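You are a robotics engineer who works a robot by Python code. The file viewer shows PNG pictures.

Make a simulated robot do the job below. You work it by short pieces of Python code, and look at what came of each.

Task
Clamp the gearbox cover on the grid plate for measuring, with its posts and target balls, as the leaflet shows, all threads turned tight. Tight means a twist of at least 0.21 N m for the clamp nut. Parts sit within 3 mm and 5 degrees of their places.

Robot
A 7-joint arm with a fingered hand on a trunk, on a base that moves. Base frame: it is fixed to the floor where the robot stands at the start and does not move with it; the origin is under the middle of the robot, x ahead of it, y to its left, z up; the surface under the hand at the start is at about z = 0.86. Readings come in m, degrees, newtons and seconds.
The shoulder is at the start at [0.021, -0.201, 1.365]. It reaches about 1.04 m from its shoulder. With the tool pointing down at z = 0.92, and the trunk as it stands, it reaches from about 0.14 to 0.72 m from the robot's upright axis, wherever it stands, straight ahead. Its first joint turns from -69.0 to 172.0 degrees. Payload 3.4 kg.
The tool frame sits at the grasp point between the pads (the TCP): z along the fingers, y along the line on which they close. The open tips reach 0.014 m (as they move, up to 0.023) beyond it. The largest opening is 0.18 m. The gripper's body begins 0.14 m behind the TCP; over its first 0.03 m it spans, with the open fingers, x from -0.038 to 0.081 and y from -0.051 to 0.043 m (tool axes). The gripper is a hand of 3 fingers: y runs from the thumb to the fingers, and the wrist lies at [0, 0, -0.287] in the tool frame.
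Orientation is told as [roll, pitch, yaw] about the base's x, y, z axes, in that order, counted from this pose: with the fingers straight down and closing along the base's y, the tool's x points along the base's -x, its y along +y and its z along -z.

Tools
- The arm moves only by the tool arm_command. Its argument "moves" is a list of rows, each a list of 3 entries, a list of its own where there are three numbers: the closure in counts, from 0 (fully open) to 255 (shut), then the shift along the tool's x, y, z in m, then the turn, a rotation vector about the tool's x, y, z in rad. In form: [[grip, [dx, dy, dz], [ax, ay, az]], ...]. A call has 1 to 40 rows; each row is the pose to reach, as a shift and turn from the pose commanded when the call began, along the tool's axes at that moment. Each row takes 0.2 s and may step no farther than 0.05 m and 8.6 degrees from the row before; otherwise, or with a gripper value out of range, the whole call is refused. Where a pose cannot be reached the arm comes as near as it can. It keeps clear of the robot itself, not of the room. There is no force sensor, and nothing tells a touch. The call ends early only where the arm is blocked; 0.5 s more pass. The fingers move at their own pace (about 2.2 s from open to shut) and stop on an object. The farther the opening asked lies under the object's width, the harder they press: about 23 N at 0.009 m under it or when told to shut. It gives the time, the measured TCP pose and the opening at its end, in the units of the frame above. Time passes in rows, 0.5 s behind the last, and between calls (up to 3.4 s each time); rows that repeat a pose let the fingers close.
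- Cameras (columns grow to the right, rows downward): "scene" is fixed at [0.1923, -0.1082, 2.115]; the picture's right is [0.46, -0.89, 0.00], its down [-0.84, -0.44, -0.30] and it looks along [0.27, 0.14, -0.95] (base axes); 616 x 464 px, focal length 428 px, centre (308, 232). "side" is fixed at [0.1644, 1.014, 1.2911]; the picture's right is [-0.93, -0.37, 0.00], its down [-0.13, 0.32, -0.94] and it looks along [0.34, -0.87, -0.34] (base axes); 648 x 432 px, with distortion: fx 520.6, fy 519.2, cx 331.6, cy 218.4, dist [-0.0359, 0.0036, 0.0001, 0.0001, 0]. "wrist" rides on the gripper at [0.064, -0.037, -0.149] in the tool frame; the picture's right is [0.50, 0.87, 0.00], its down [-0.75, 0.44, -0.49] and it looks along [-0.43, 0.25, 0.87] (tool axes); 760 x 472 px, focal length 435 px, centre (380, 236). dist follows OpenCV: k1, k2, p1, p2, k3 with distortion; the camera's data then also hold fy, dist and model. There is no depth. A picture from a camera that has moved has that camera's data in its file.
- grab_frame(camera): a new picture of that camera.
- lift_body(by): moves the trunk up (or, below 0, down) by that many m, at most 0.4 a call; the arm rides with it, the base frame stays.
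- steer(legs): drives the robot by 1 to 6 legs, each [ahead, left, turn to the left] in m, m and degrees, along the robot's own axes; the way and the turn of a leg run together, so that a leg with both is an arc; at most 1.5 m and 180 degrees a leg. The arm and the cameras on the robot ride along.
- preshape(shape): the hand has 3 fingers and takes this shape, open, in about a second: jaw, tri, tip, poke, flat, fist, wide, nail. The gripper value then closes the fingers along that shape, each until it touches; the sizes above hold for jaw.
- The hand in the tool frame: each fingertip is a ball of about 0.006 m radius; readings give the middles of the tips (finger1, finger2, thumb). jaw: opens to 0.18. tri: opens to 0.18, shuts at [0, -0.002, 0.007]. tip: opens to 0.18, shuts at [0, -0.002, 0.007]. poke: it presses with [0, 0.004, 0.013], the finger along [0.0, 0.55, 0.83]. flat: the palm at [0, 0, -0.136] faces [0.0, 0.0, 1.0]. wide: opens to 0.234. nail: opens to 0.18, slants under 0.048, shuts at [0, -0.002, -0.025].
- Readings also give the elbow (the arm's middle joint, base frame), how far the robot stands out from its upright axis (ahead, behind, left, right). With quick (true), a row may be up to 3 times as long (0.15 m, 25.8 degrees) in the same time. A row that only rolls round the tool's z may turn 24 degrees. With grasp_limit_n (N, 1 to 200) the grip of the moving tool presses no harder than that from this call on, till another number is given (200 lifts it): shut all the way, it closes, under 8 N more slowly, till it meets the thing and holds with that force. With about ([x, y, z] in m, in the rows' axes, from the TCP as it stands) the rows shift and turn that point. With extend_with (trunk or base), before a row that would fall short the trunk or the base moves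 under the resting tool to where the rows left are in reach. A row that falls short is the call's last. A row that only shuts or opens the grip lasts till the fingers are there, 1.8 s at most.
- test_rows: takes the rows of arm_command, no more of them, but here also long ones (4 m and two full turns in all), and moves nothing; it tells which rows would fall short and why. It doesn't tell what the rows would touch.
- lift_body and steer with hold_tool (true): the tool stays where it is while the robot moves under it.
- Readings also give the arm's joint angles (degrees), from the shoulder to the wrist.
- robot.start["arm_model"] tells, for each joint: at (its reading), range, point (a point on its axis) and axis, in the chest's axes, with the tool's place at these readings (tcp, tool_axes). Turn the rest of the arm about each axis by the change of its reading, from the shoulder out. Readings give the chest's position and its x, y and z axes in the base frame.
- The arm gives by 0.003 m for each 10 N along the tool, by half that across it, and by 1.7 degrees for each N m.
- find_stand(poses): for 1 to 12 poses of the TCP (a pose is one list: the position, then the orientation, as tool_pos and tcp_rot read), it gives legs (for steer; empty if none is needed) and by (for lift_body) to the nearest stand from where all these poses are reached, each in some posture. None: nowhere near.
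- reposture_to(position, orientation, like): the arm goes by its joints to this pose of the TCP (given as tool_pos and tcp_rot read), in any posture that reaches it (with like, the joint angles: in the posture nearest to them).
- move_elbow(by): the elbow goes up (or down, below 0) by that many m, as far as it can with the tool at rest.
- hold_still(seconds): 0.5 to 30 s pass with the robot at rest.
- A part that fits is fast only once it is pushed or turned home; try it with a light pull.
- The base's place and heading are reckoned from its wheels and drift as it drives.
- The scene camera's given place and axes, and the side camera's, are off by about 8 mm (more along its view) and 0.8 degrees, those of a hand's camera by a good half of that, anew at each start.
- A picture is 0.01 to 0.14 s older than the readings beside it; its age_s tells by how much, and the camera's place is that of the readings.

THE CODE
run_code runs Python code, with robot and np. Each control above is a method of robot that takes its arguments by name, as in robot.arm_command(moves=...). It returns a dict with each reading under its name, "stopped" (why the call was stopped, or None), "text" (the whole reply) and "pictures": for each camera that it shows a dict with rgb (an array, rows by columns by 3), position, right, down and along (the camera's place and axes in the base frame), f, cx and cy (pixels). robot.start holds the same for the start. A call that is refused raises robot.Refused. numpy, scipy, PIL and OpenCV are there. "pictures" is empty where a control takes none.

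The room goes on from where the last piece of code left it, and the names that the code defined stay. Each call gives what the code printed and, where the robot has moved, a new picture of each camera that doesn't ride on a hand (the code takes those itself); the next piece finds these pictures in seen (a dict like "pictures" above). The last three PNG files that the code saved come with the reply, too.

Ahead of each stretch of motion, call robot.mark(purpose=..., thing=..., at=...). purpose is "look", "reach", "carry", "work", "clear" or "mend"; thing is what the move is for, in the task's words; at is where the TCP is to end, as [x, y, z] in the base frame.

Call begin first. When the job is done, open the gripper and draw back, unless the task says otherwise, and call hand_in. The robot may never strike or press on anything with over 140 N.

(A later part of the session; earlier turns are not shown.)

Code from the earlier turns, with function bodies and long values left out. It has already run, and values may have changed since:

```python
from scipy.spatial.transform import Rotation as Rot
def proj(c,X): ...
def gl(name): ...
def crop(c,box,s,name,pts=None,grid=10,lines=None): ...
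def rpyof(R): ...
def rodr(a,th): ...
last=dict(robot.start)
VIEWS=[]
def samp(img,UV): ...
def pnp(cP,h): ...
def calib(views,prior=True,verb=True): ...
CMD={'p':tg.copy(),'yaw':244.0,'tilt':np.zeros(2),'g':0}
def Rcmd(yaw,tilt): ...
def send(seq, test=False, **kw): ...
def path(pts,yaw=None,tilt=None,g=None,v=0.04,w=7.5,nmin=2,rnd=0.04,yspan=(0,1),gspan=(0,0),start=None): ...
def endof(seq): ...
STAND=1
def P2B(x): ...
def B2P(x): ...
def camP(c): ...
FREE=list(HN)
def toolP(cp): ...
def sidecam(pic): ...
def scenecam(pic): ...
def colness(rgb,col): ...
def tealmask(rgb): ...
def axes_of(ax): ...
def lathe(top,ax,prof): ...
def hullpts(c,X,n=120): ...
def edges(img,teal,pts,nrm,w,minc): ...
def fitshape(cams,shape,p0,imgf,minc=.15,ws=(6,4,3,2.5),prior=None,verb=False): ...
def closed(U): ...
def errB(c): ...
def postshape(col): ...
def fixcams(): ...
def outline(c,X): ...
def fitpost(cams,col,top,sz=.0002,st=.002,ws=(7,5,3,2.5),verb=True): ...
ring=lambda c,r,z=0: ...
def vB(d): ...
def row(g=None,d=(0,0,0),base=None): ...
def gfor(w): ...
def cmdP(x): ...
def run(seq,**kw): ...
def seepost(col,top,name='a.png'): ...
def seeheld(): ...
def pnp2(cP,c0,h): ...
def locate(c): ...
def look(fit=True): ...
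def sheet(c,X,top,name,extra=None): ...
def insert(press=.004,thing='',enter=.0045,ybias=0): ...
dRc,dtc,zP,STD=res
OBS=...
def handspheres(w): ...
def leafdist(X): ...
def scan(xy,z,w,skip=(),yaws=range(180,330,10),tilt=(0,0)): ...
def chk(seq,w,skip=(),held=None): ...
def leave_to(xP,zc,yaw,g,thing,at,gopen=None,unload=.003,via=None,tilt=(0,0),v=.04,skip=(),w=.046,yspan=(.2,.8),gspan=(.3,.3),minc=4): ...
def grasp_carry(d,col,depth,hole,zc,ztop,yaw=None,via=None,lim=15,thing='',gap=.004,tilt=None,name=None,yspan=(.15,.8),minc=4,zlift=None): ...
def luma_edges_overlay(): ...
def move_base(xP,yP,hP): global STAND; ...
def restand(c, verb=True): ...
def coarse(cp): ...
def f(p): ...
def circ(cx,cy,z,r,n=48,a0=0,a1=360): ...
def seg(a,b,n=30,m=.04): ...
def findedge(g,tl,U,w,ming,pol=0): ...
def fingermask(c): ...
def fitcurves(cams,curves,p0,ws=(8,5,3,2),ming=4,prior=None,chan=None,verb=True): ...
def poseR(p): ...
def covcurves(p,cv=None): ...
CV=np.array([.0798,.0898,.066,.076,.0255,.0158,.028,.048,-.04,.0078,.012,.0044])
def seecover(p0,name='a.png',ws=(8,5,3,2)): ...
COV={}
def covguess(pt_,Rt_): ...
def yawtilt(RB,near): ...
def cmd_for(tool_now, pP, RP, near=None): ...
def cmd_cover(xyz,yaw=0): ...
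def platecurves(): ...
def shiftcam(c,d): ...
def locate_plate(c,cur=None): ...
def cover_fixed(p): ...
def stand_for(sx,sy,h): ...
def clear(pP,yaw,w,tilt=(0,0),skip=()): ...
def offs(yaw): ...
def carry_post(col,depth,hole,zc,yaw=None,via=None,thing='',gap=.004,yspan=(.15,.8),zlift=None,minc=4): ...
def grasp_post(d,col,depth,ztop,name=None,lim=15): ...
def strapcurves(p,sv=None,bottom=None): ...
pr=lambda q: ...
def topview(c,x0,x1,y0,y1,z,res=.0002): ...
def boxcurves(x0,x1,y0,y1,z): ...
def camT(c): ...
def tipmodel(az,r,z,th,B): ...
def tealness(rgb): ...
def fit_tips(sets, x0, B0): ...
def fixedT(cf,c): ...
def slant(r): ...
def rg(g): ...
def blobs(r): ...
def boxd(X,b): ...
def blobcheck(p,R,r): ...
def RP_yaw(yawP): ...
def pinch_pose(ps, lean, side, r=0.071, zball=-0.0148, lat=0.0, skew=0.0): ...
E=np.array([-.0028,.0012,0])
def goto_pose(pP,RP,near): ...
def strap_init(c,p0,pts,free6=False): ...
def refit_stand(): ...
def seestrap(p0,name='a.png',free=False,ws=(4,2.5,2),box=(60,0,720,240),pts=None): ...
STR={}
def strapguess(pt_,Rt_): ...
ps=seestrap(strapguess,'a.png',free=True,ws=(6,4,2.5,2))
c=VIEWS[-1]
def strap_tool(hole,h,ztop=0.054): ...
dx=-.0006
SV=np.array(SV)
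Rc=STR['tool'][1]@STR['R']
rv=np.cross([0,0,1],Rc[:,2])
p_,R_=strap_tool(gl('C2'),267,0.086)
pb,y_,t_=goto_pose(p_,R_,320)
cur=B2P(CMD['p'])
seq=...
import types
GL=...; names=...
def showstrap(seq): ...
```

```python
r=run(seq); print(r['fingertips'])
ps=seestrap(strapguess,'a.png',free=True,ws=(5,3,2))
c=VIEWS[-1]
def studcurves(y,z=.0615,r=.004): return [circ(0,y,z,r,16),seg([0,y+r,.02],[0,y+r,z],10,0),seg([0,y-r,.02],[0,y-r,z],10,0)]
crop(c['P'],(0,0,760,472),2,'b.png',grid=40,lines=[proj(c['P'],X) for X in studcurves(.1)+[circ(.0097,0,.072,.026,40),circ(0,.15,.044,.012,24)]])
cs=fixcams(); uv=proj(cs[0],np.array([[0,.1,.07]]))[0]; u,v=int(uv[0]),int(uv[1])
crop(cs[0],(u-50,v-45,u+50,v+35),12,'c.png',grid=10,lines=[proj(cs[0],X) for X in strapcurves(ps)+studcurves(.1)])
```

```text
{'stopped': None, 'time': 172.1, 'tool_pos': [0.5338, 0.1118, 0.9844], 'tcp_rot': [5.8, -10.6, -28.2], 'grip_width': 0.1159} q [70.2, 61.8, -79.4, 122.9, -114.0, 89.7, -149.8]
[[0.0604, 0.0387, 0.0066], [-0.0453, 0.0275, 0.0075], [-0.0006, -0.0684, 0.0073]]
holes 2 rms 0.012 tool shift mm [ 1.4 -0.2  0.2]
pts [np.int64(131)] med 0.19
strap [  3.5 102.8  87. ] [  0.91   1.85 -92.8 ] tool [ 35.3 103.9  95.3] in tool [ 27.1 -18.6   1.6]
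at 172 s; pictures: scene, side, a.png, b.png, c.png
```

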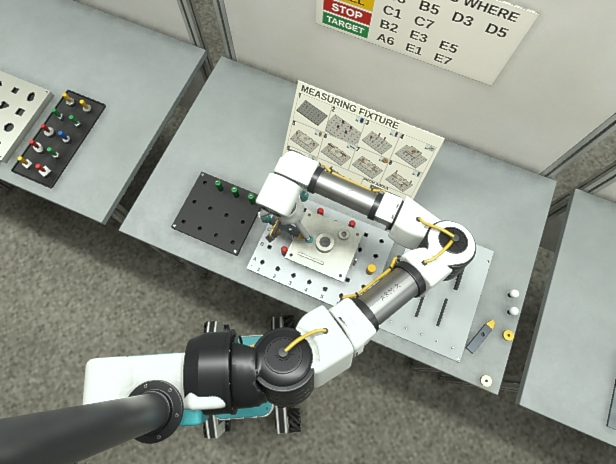

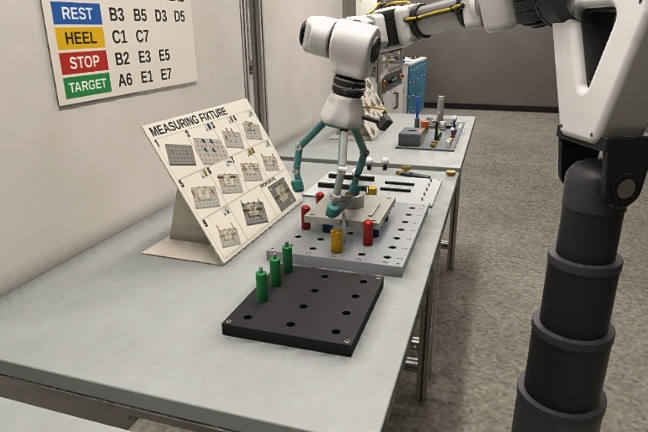

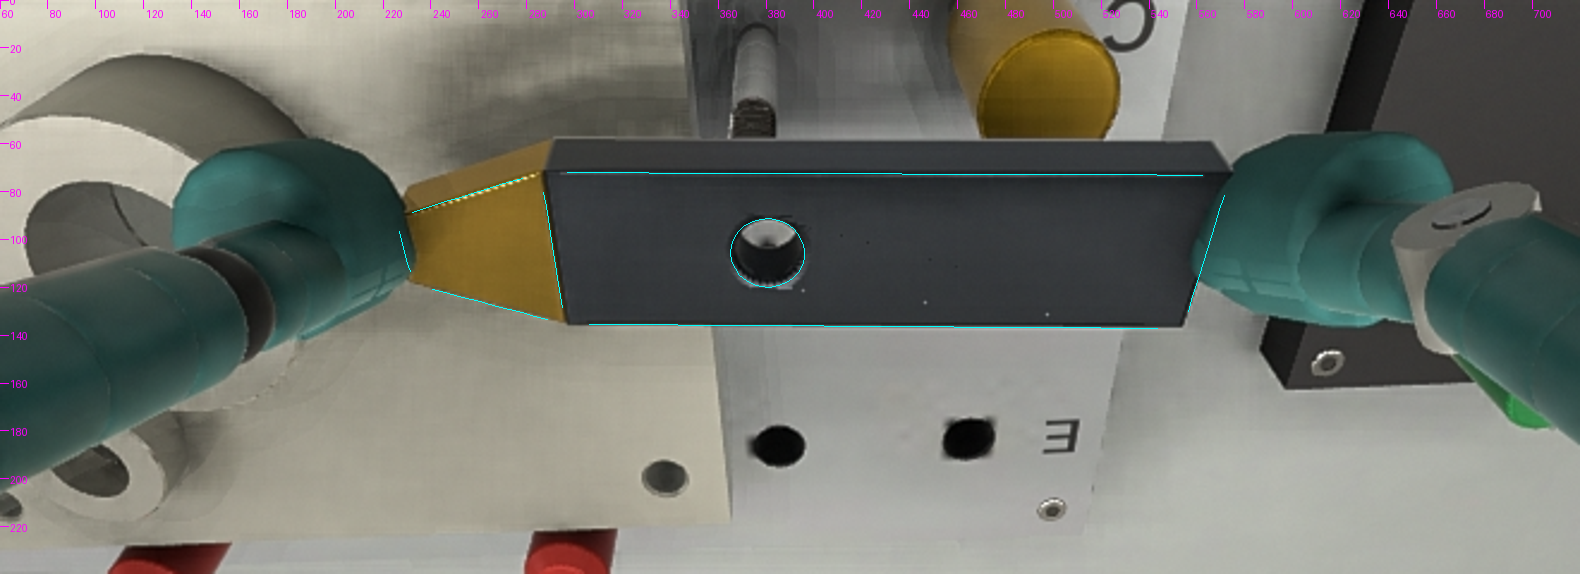

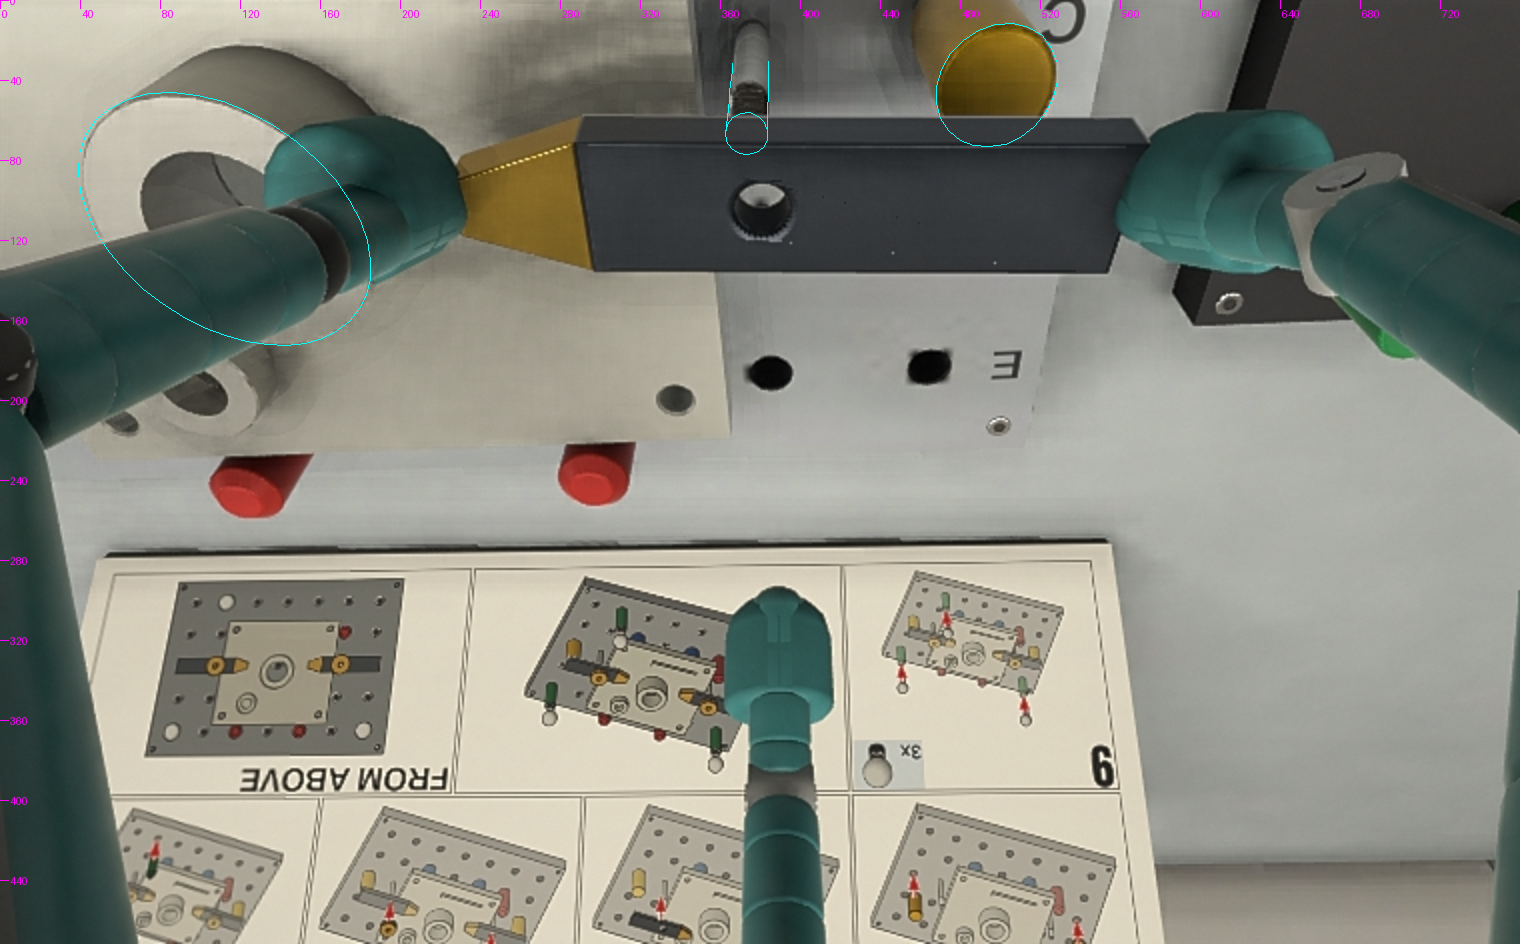

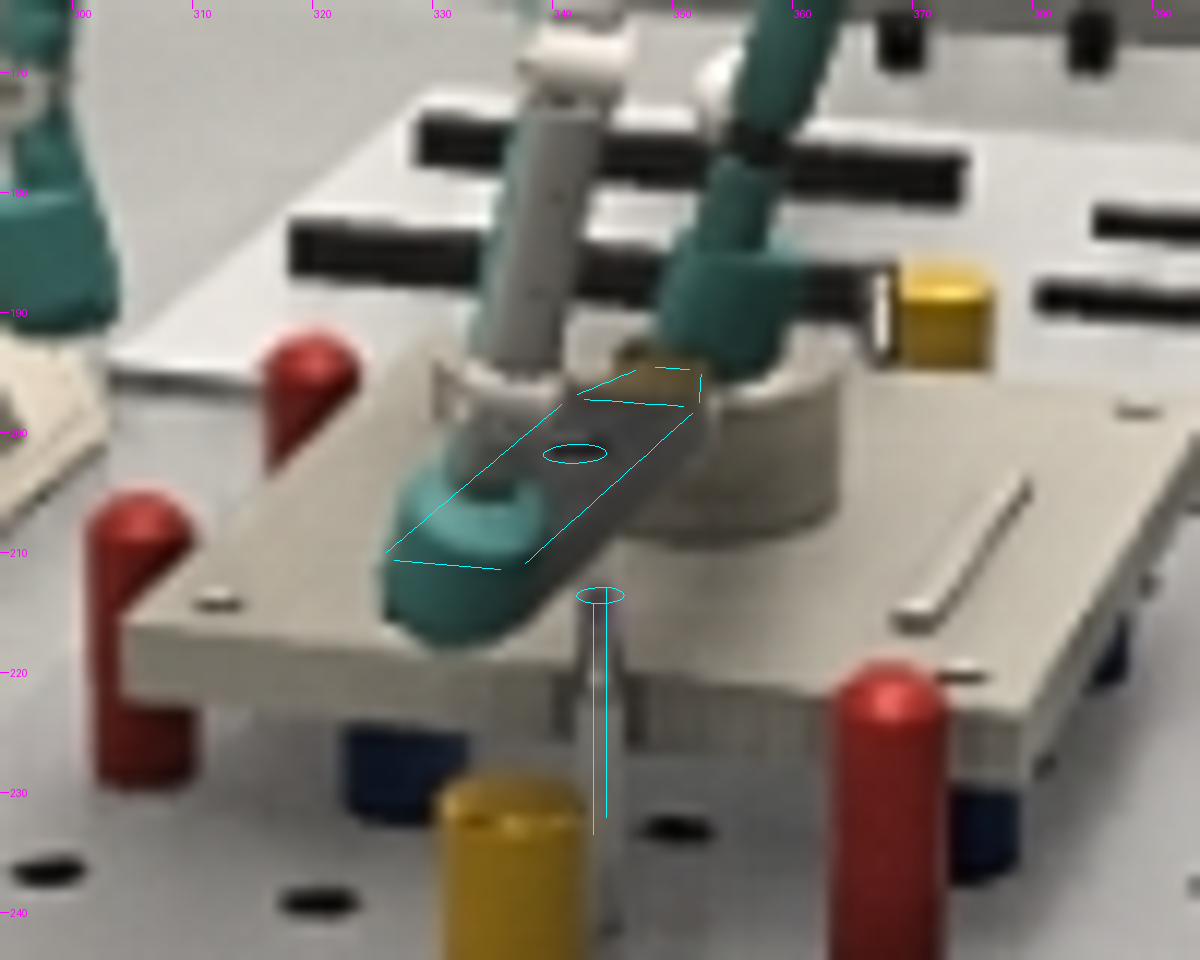

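```python
pt_,Rt_=STR['tool']; d=np.array([0,.1003,.0745])-ps[:3]
def bossgap(p,R,rr):
    W=[p+B@R.T for B in blobs(rr)]; return [round(float((np.hypot(w[:,0]-.0097,w[:,1])-.026).min()*1e3),1) for w in W],[round(w[:,2].min()*1e3,1) for w in W]
print(d,bossgap(pt_+d,Rt_,.0684),bossgap(pt_+d,Rt_,.073))
r=run([row(92,(d[0]*.6,d[1]*.6,d[2]*.3)),row(92,(d[0]*.9,d[1]*.9,d[2]*.75)),row(92,(d[0]*.9,d[1]*.9,d[2]))]); print(r['fingertips'])
def studview(y,name='b.png',name2='c.png'):
    c=VIEWS[-1]; uv=proj(c['P'],np.array([[0,y,.06]]))[0]; u,v=int(uv[0]),int(uv[1])
    crop(c['P'],(u-60,max(v-70,0),u+60,max(v-70,0)+120),8,name,grid=10,lines=[proj(c['P'],X) for X in studcurves(y)+strapcurves(STR['p'])])
    cs=fixcams(); uv=proj(cs[0],np.array([[0,y,.06]]))[0]; u,v=int(uv[0]),int(uv[1])
    crop(cs[0],(u-40,v-35,u+40,v+30),12,name2,grid=10,lines=[proj(cs[0],X) for X in strapcurves(STR['p'])+studcurves(y)])
ps=seestrap(strapguess,'a.png',free=True,ws=(5,3,2)); studview(.1)
```

```text
[-0.00350969 -0.00254167 -0.01247991] ([130.8, 99.0, 4.3], [np.float64(65.6), np.float64(89.2), np.float64(66.8)]) ([135.0, 101.5, 2.1], [np.float64(65.5), np.float64(90.1), np.float64(66.7)])
{'stopped': None, 'time': 173.4, 'tool_pos': [0.5304, 0.107, 0.9713], 'tcp_rot': [5.8, -10.7, -28.2], 'grip_width': 0.118} q [69.0, 62.2, -80.1, 123.2, -115.4, 88.5, -149.4]
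[[0.0604, 0.0387, 0.0066], [-0.0471, 0.0273, 0.0081], [-0.0005, -0.0695, 0.0067]]
holes 2 rms 0.037 tool shift mm [ 2.  -1.6 -0.9]
pts [np.int64(132)] med 0.22
strap [ 0.2 99.1 74.3] [  0.79   2.22 -93.28] tool [ 31.8 100.4  83. ] in tool [ 26.8 -18.7   1.9]
at 173 s; pictures: scene, side, a.png, b.png, c.png
```

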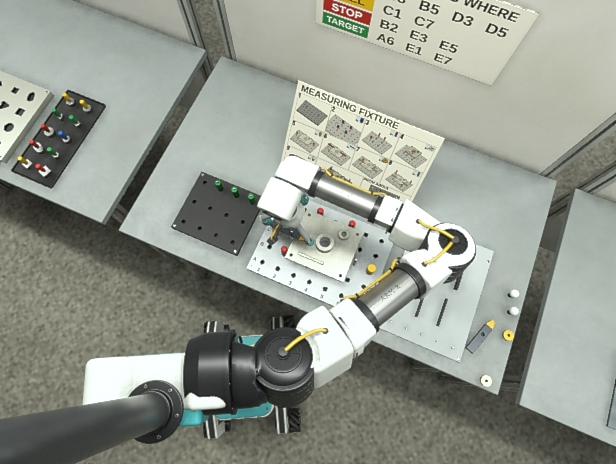

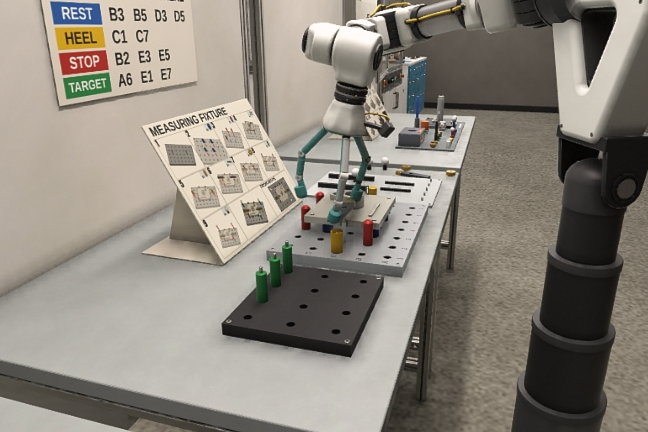

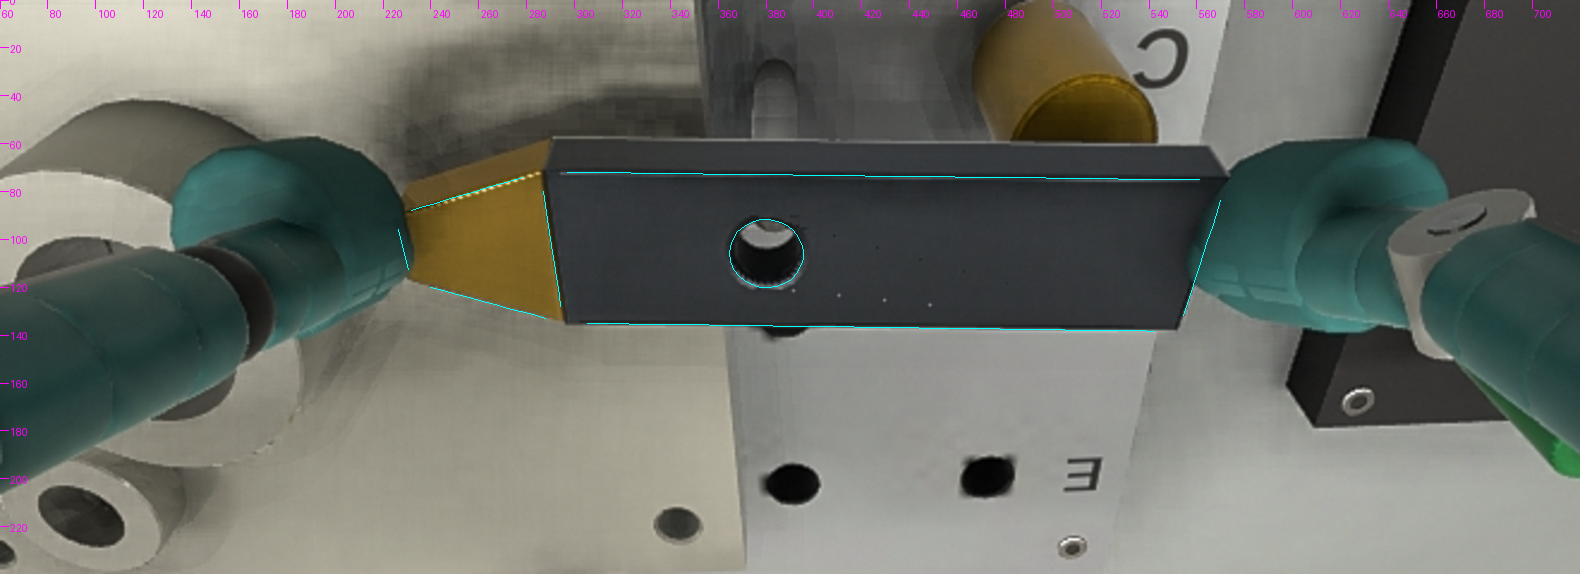

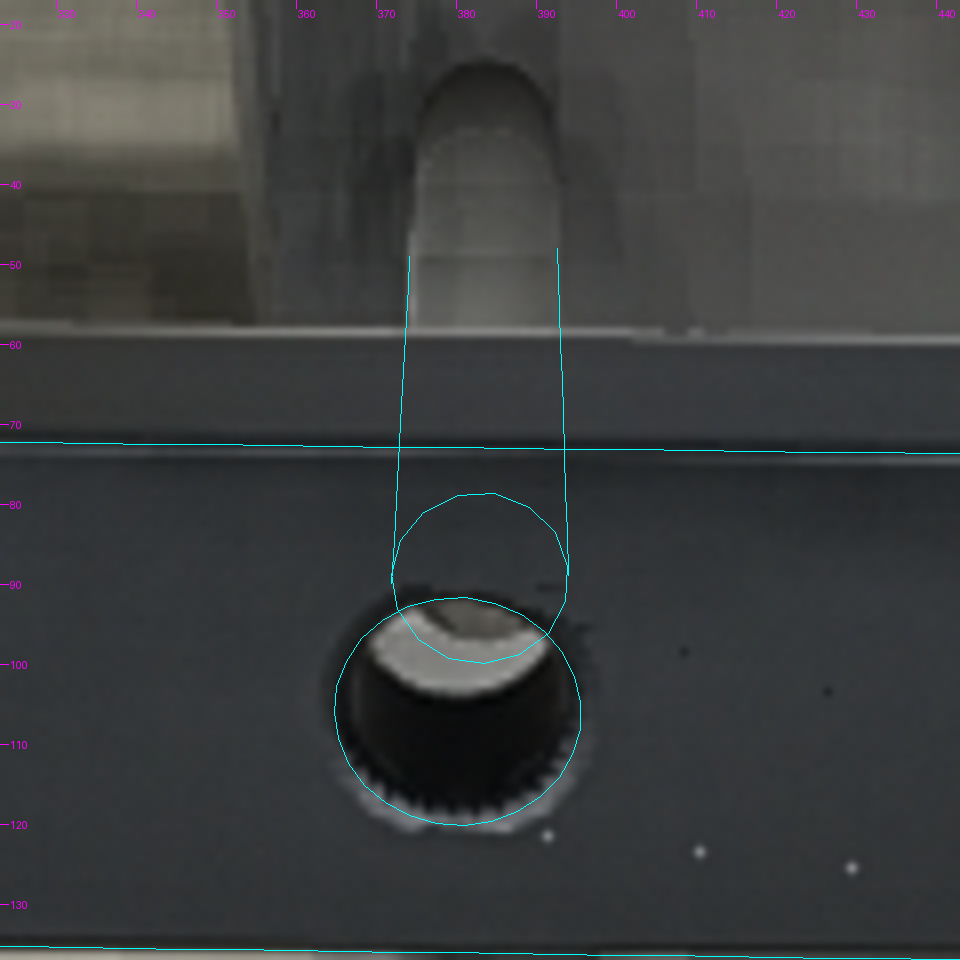

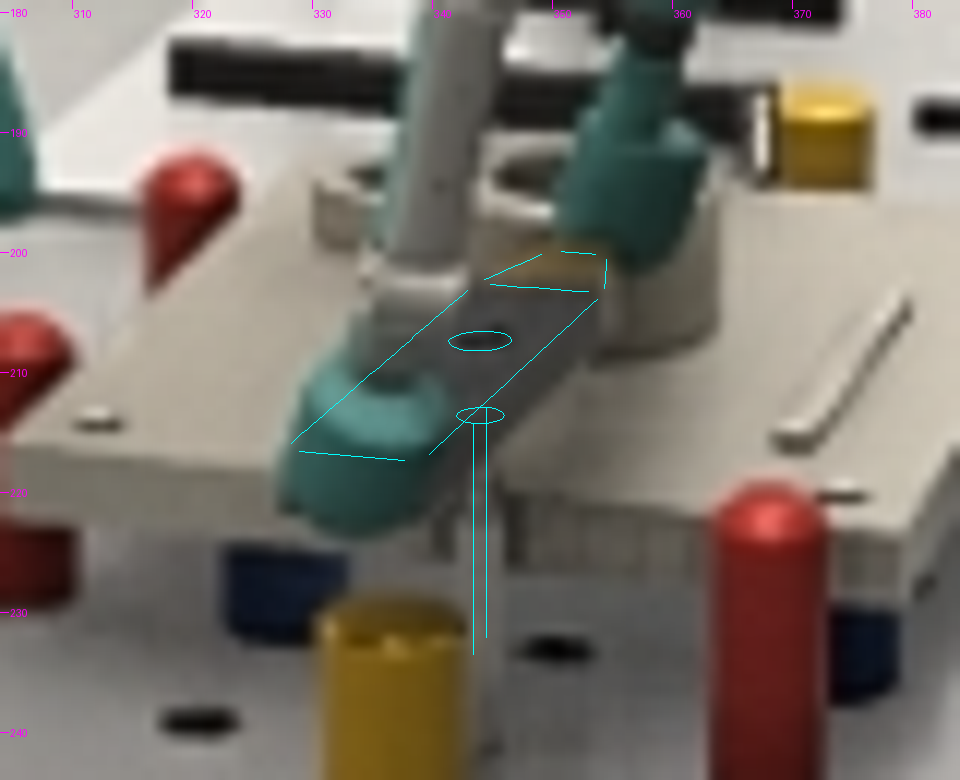

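```python
r=run([row(92,(-.0001,.0009,-.001)),row(92,(-.0001,.0009,-.004)),row(92,(-.0001,.0009,-.008))]); print(r['fingertips'])
ps=seestrap(strapguess,'a.png',free=True,ws=(5,3,2)); studview(.1)
print(bossgap(*STR['tool'],.069))
```

```text
{'stopped': None, 'time': 174.6, 'tool_pos': [0.5302, 0.1102, 0.9637], 'tcp_rot': [5.8, -10.5, -28.2], 'grip_width': 0.1148} q [68.3, 61.8, -80.5, 122.7, -116.1, 87.9, -149.2]
[[0.056, 0.0318, 0.0067], [-0.0554, 0.032, 0.0078], [0.0, -0.0635, 0.0064]]
holes 3 rms 0.025 tool shift mm [1.9 0.1 0.2]
pts [np.int64(23)] med 0.55
strap [ -1.1 102.3  67.1] [  1.63   5.56 -96.61] tool [ 31.1 101.9  75.7] in tool [ 28.3 -17.5   1.8]
([131.8, 99.3, 4.6], [np.float64(58.7), np.float64(81.9), np.float64(59.6)])
at 175 s; pictures: scene, side, a.png, b.png, c.png
```

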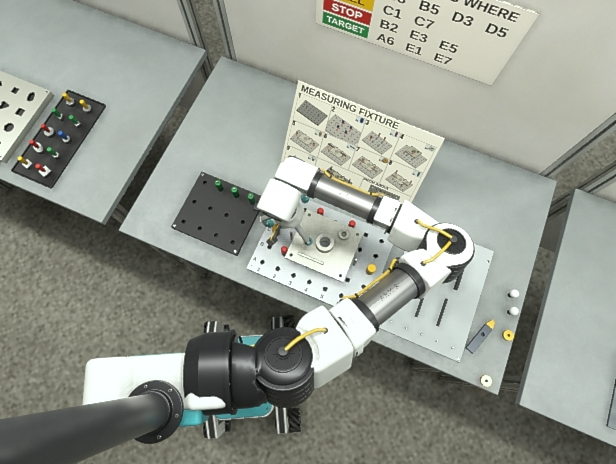

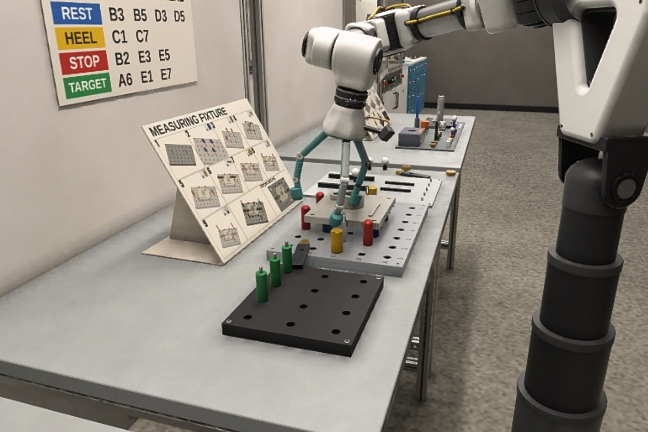

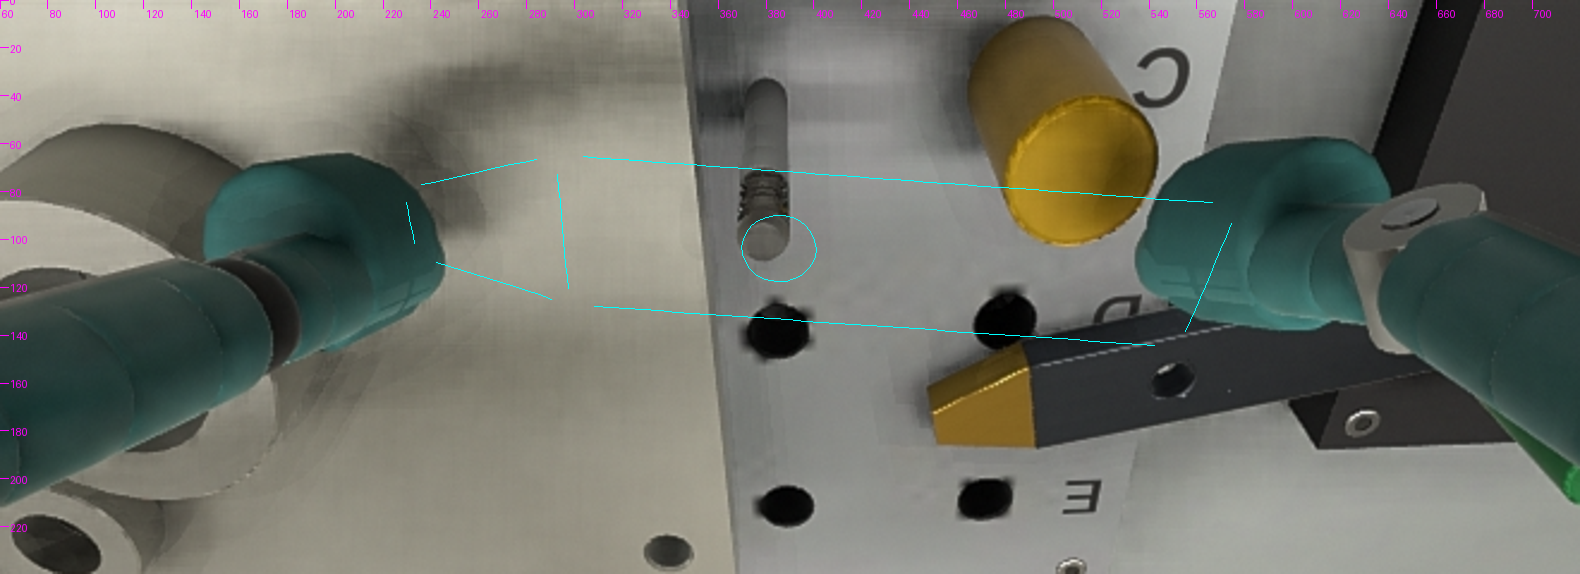

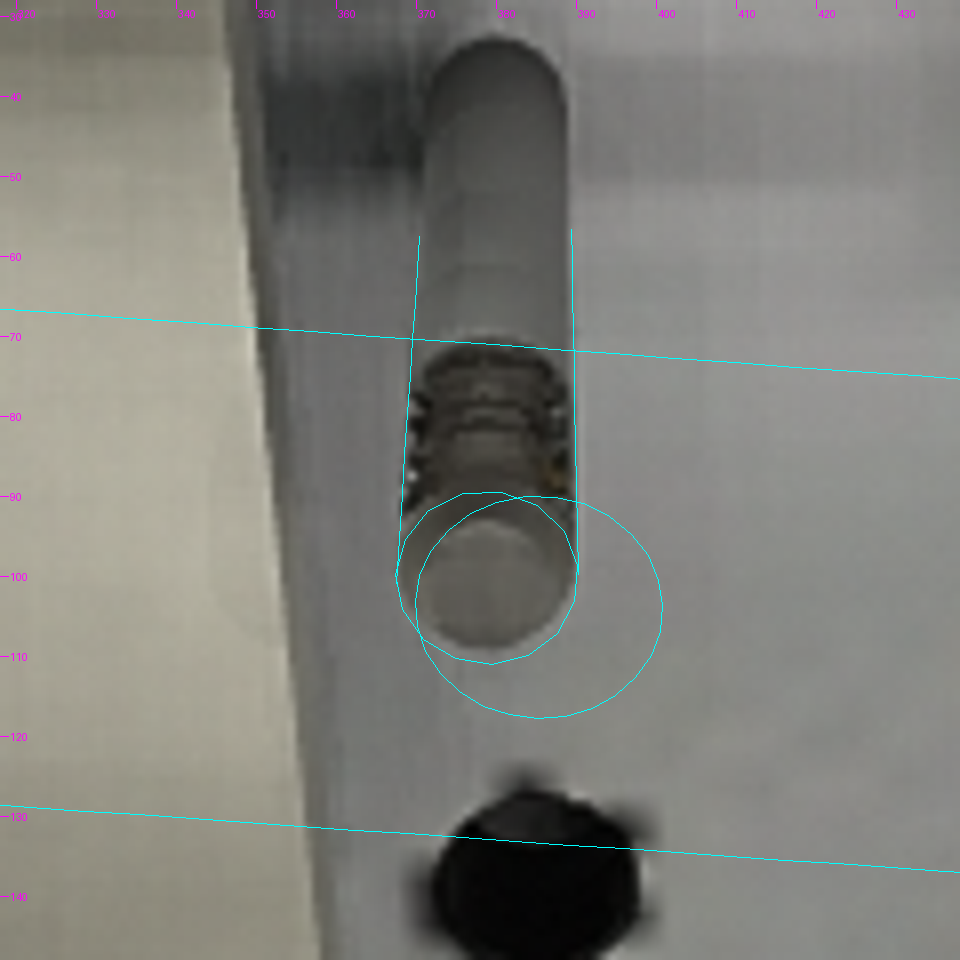

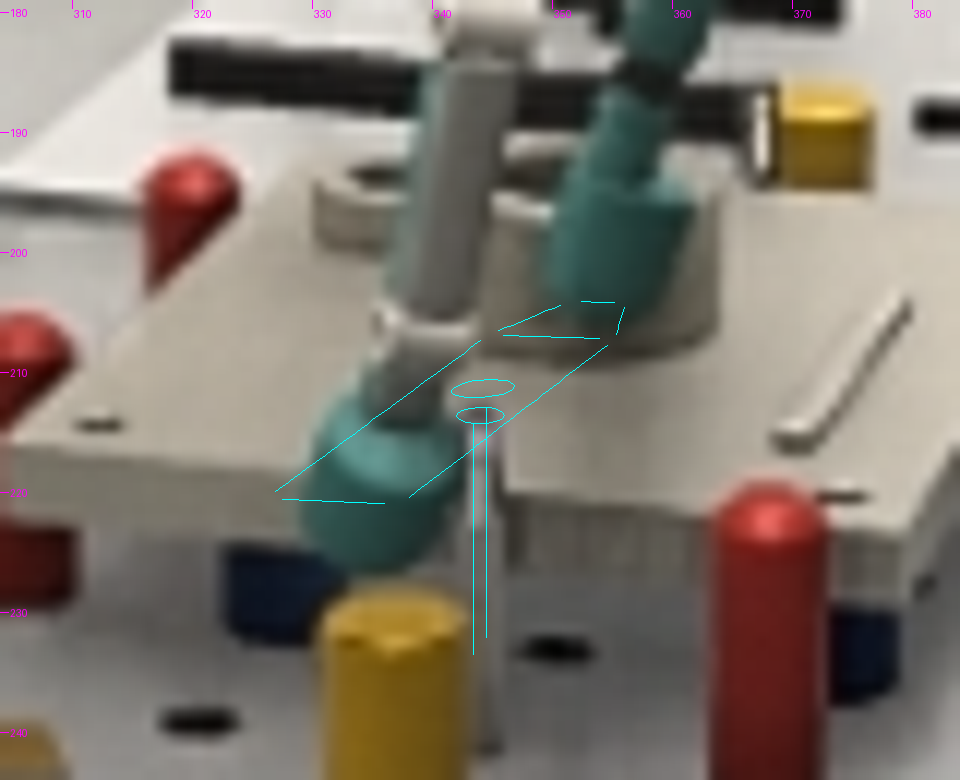

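```python
print(COV,CV)
c=VIEWS[-1]; cs=fixcams()
crop(c['P'],(380,60,760,320),4,'a.png',grid=20)
crop(cs[0],(240,190,400,310),8,'b.png',grid=10)
crop(cs[1],(200,170,380,300),8,'c.png',grid=10)
```

```text
{'t': array([0.00099445, 0.00306352, 0.02206985]), 'R': array([[ 0.53288291,  0.84614782,  0.00834642],
       [ 0.84596564, -0.53294295,  0.01771859],
       [ 0.01944071, -0.00238115, -0.99980818]]), 'p': array([ 9.73400990e-03, -1.49649326e-04,  4.31024839e-02, -2.51670958e-04,
       -2.75602153e-08,  1.81881835e-04]), 'tool': (array([0.00618187, 0.00074304, 0.06510334]), array([[ 0.53134304,  0.84693356,  0.01944528],
       [ 0.84713396, -0.53135714, -0.00486201],
       [ 0.0062146 ,  0.01905615, -0.9997991 ]]))} [ 0.0798  0.0898  0.066   0.076   0.0255  0.0158  0.028   0.048  -0.04
  0.0078  0.012   0.0044]
at 175 s; pictures: a.png, b.png, c.png
```

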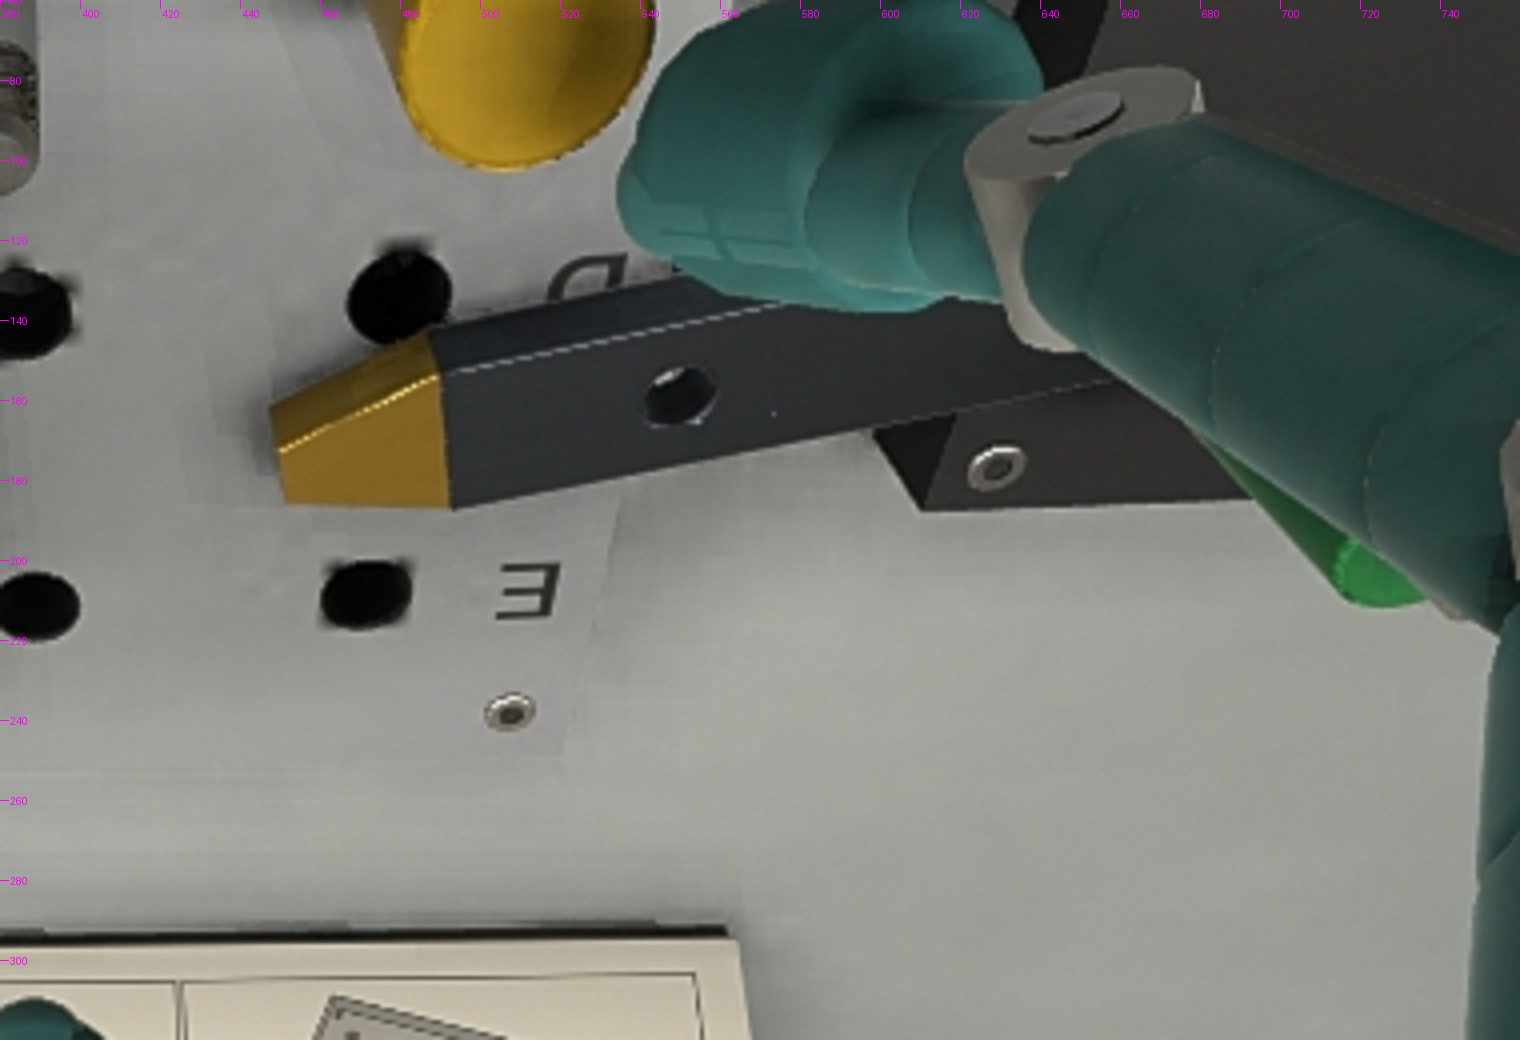

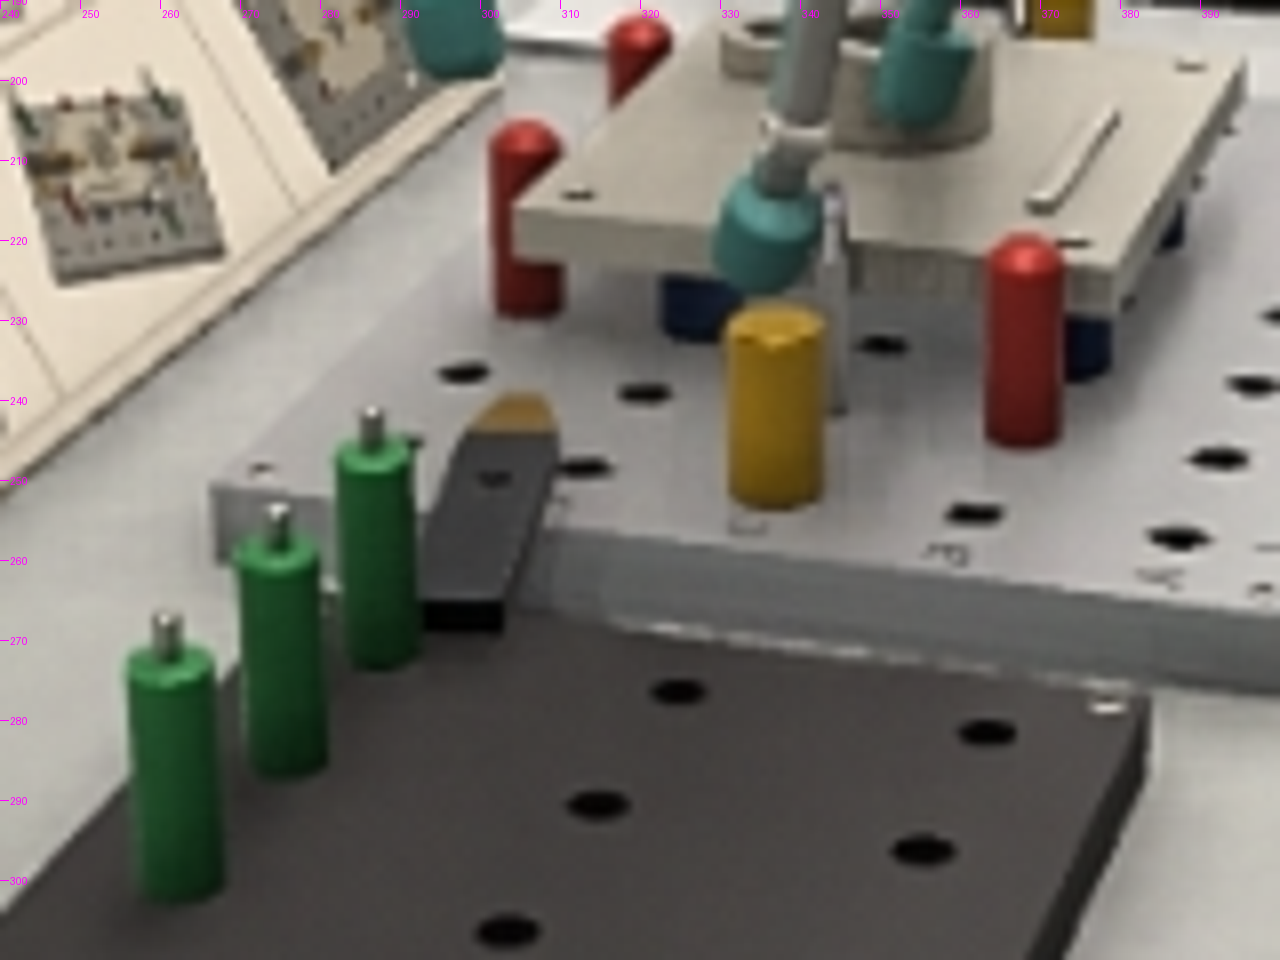

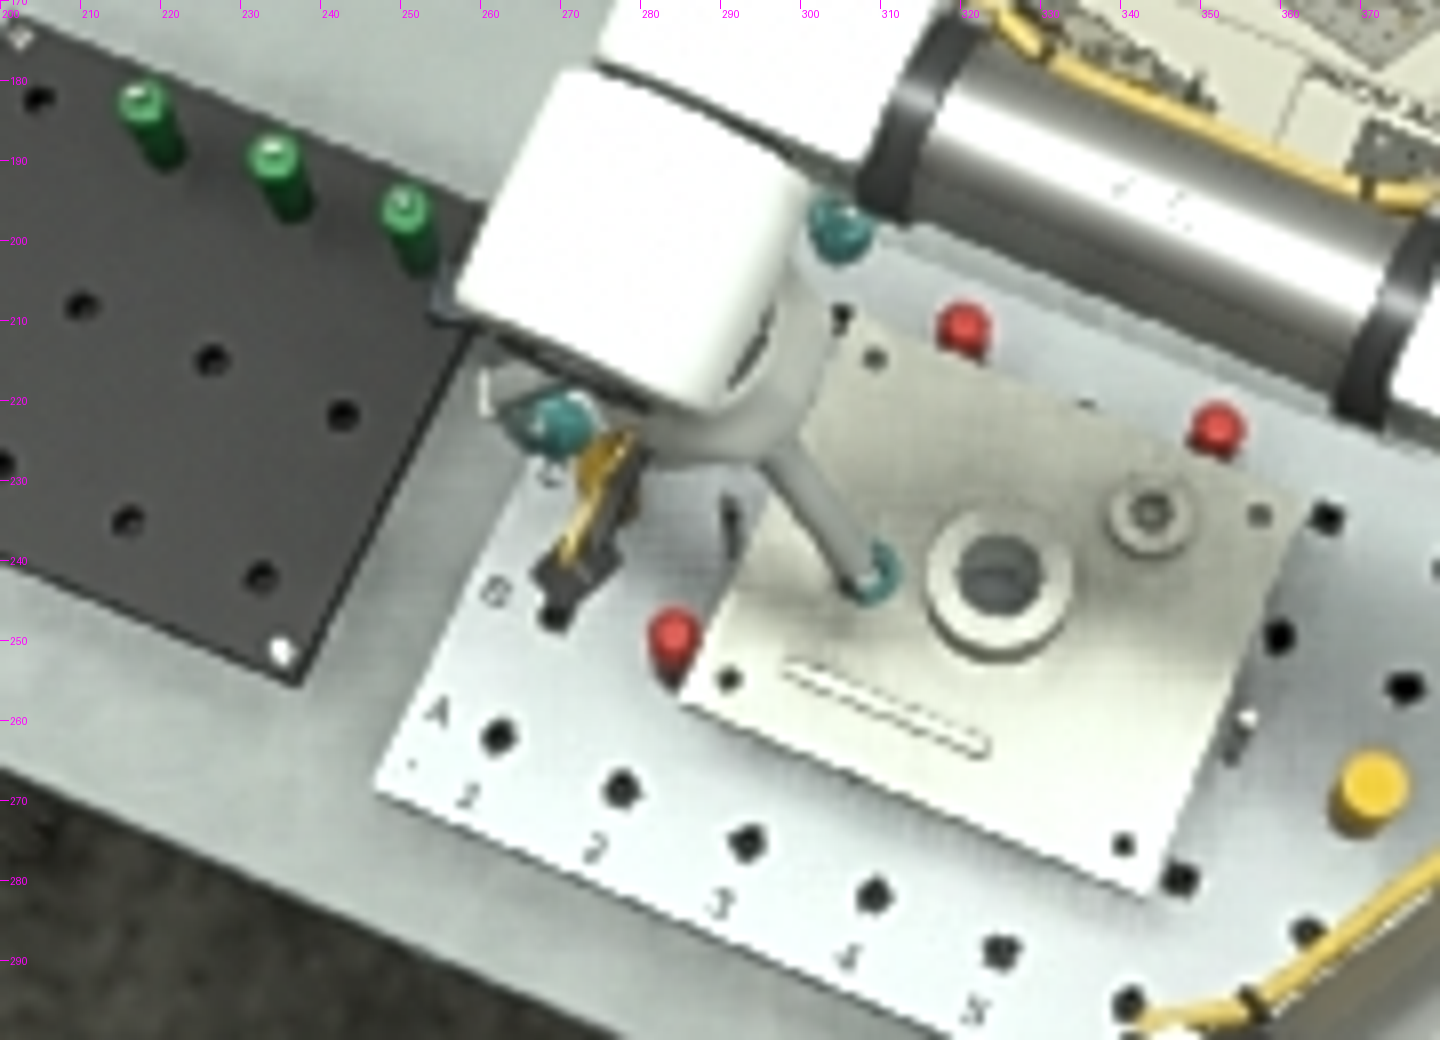

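```python
c=VIEWS[-1]; cs=fixcams()
p0=np.array([.06,.185,.01,0,0,np.radians(282)/10])
p0=strap_init(c['P'],p0,{'nr':(489.5,153.5),'nl':(492.5,187),'tr':(449.5,172.5),'tl':(451.5,185.5),'o':(549.7,158.7)},False); print(p0)
pF=fitcurves([c['P'],cs[0]],lambda p,i:strapcurves(p),p0,ws=(3,2,1.5),prior=lambda q:np.r_[(q[2]-.01)/.0005,(q[3:5])/.001])
print((pF[:3]*1e3).round(1),np.degrees(pF[3:]*10).round(2))
pC=fitcurves([c['P'],cs[0],cs[1]],lambda p,i:covcurves(p)[:4]+(covcurves(p)[7:] if i!=1 else [])+(covcurves(p)[4:7] if i==0 else []),COV['p'],ws=(4,2.5,2,1.5),prior=lambda q:np.r_[(q[3:5])/.0003,(q[2]-.0435)/.0003])
print('cover',(pC[:3]*1e3).round(1),np.degrees(pC[3:]*10).round(2))
crop(c['P'],(0,0,760,300),2,'a.png',grid=20,lines=[proj(c['P'],X) for X in strapcurves(pF)+covcurves(pC)])
crop(cs[0],(240,190,400,310),8,'b.png',grid=10,lines=[proj(cs[0],X) for X in strapcurves(pF)+covcurves(pC)])
```

```text
[ 6.02904244e-02  1.85652337e-01  9.90306934e-03 -9.89469759e-07
  3.90268068e-06  4.91308160e-01]
pts [np.int64(89), np.int64(116)] med 0.3
[ 60.4 185.9   9.9] [ -1.9    2.14 280.36]
pts [np.int64(146), np.int64(86), np.int64(190)] med 0.18
cover [10.3 -0.5 43.6] [0.01 0.08 0.12]
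at 175 s; pictures: a.png, b.png
```

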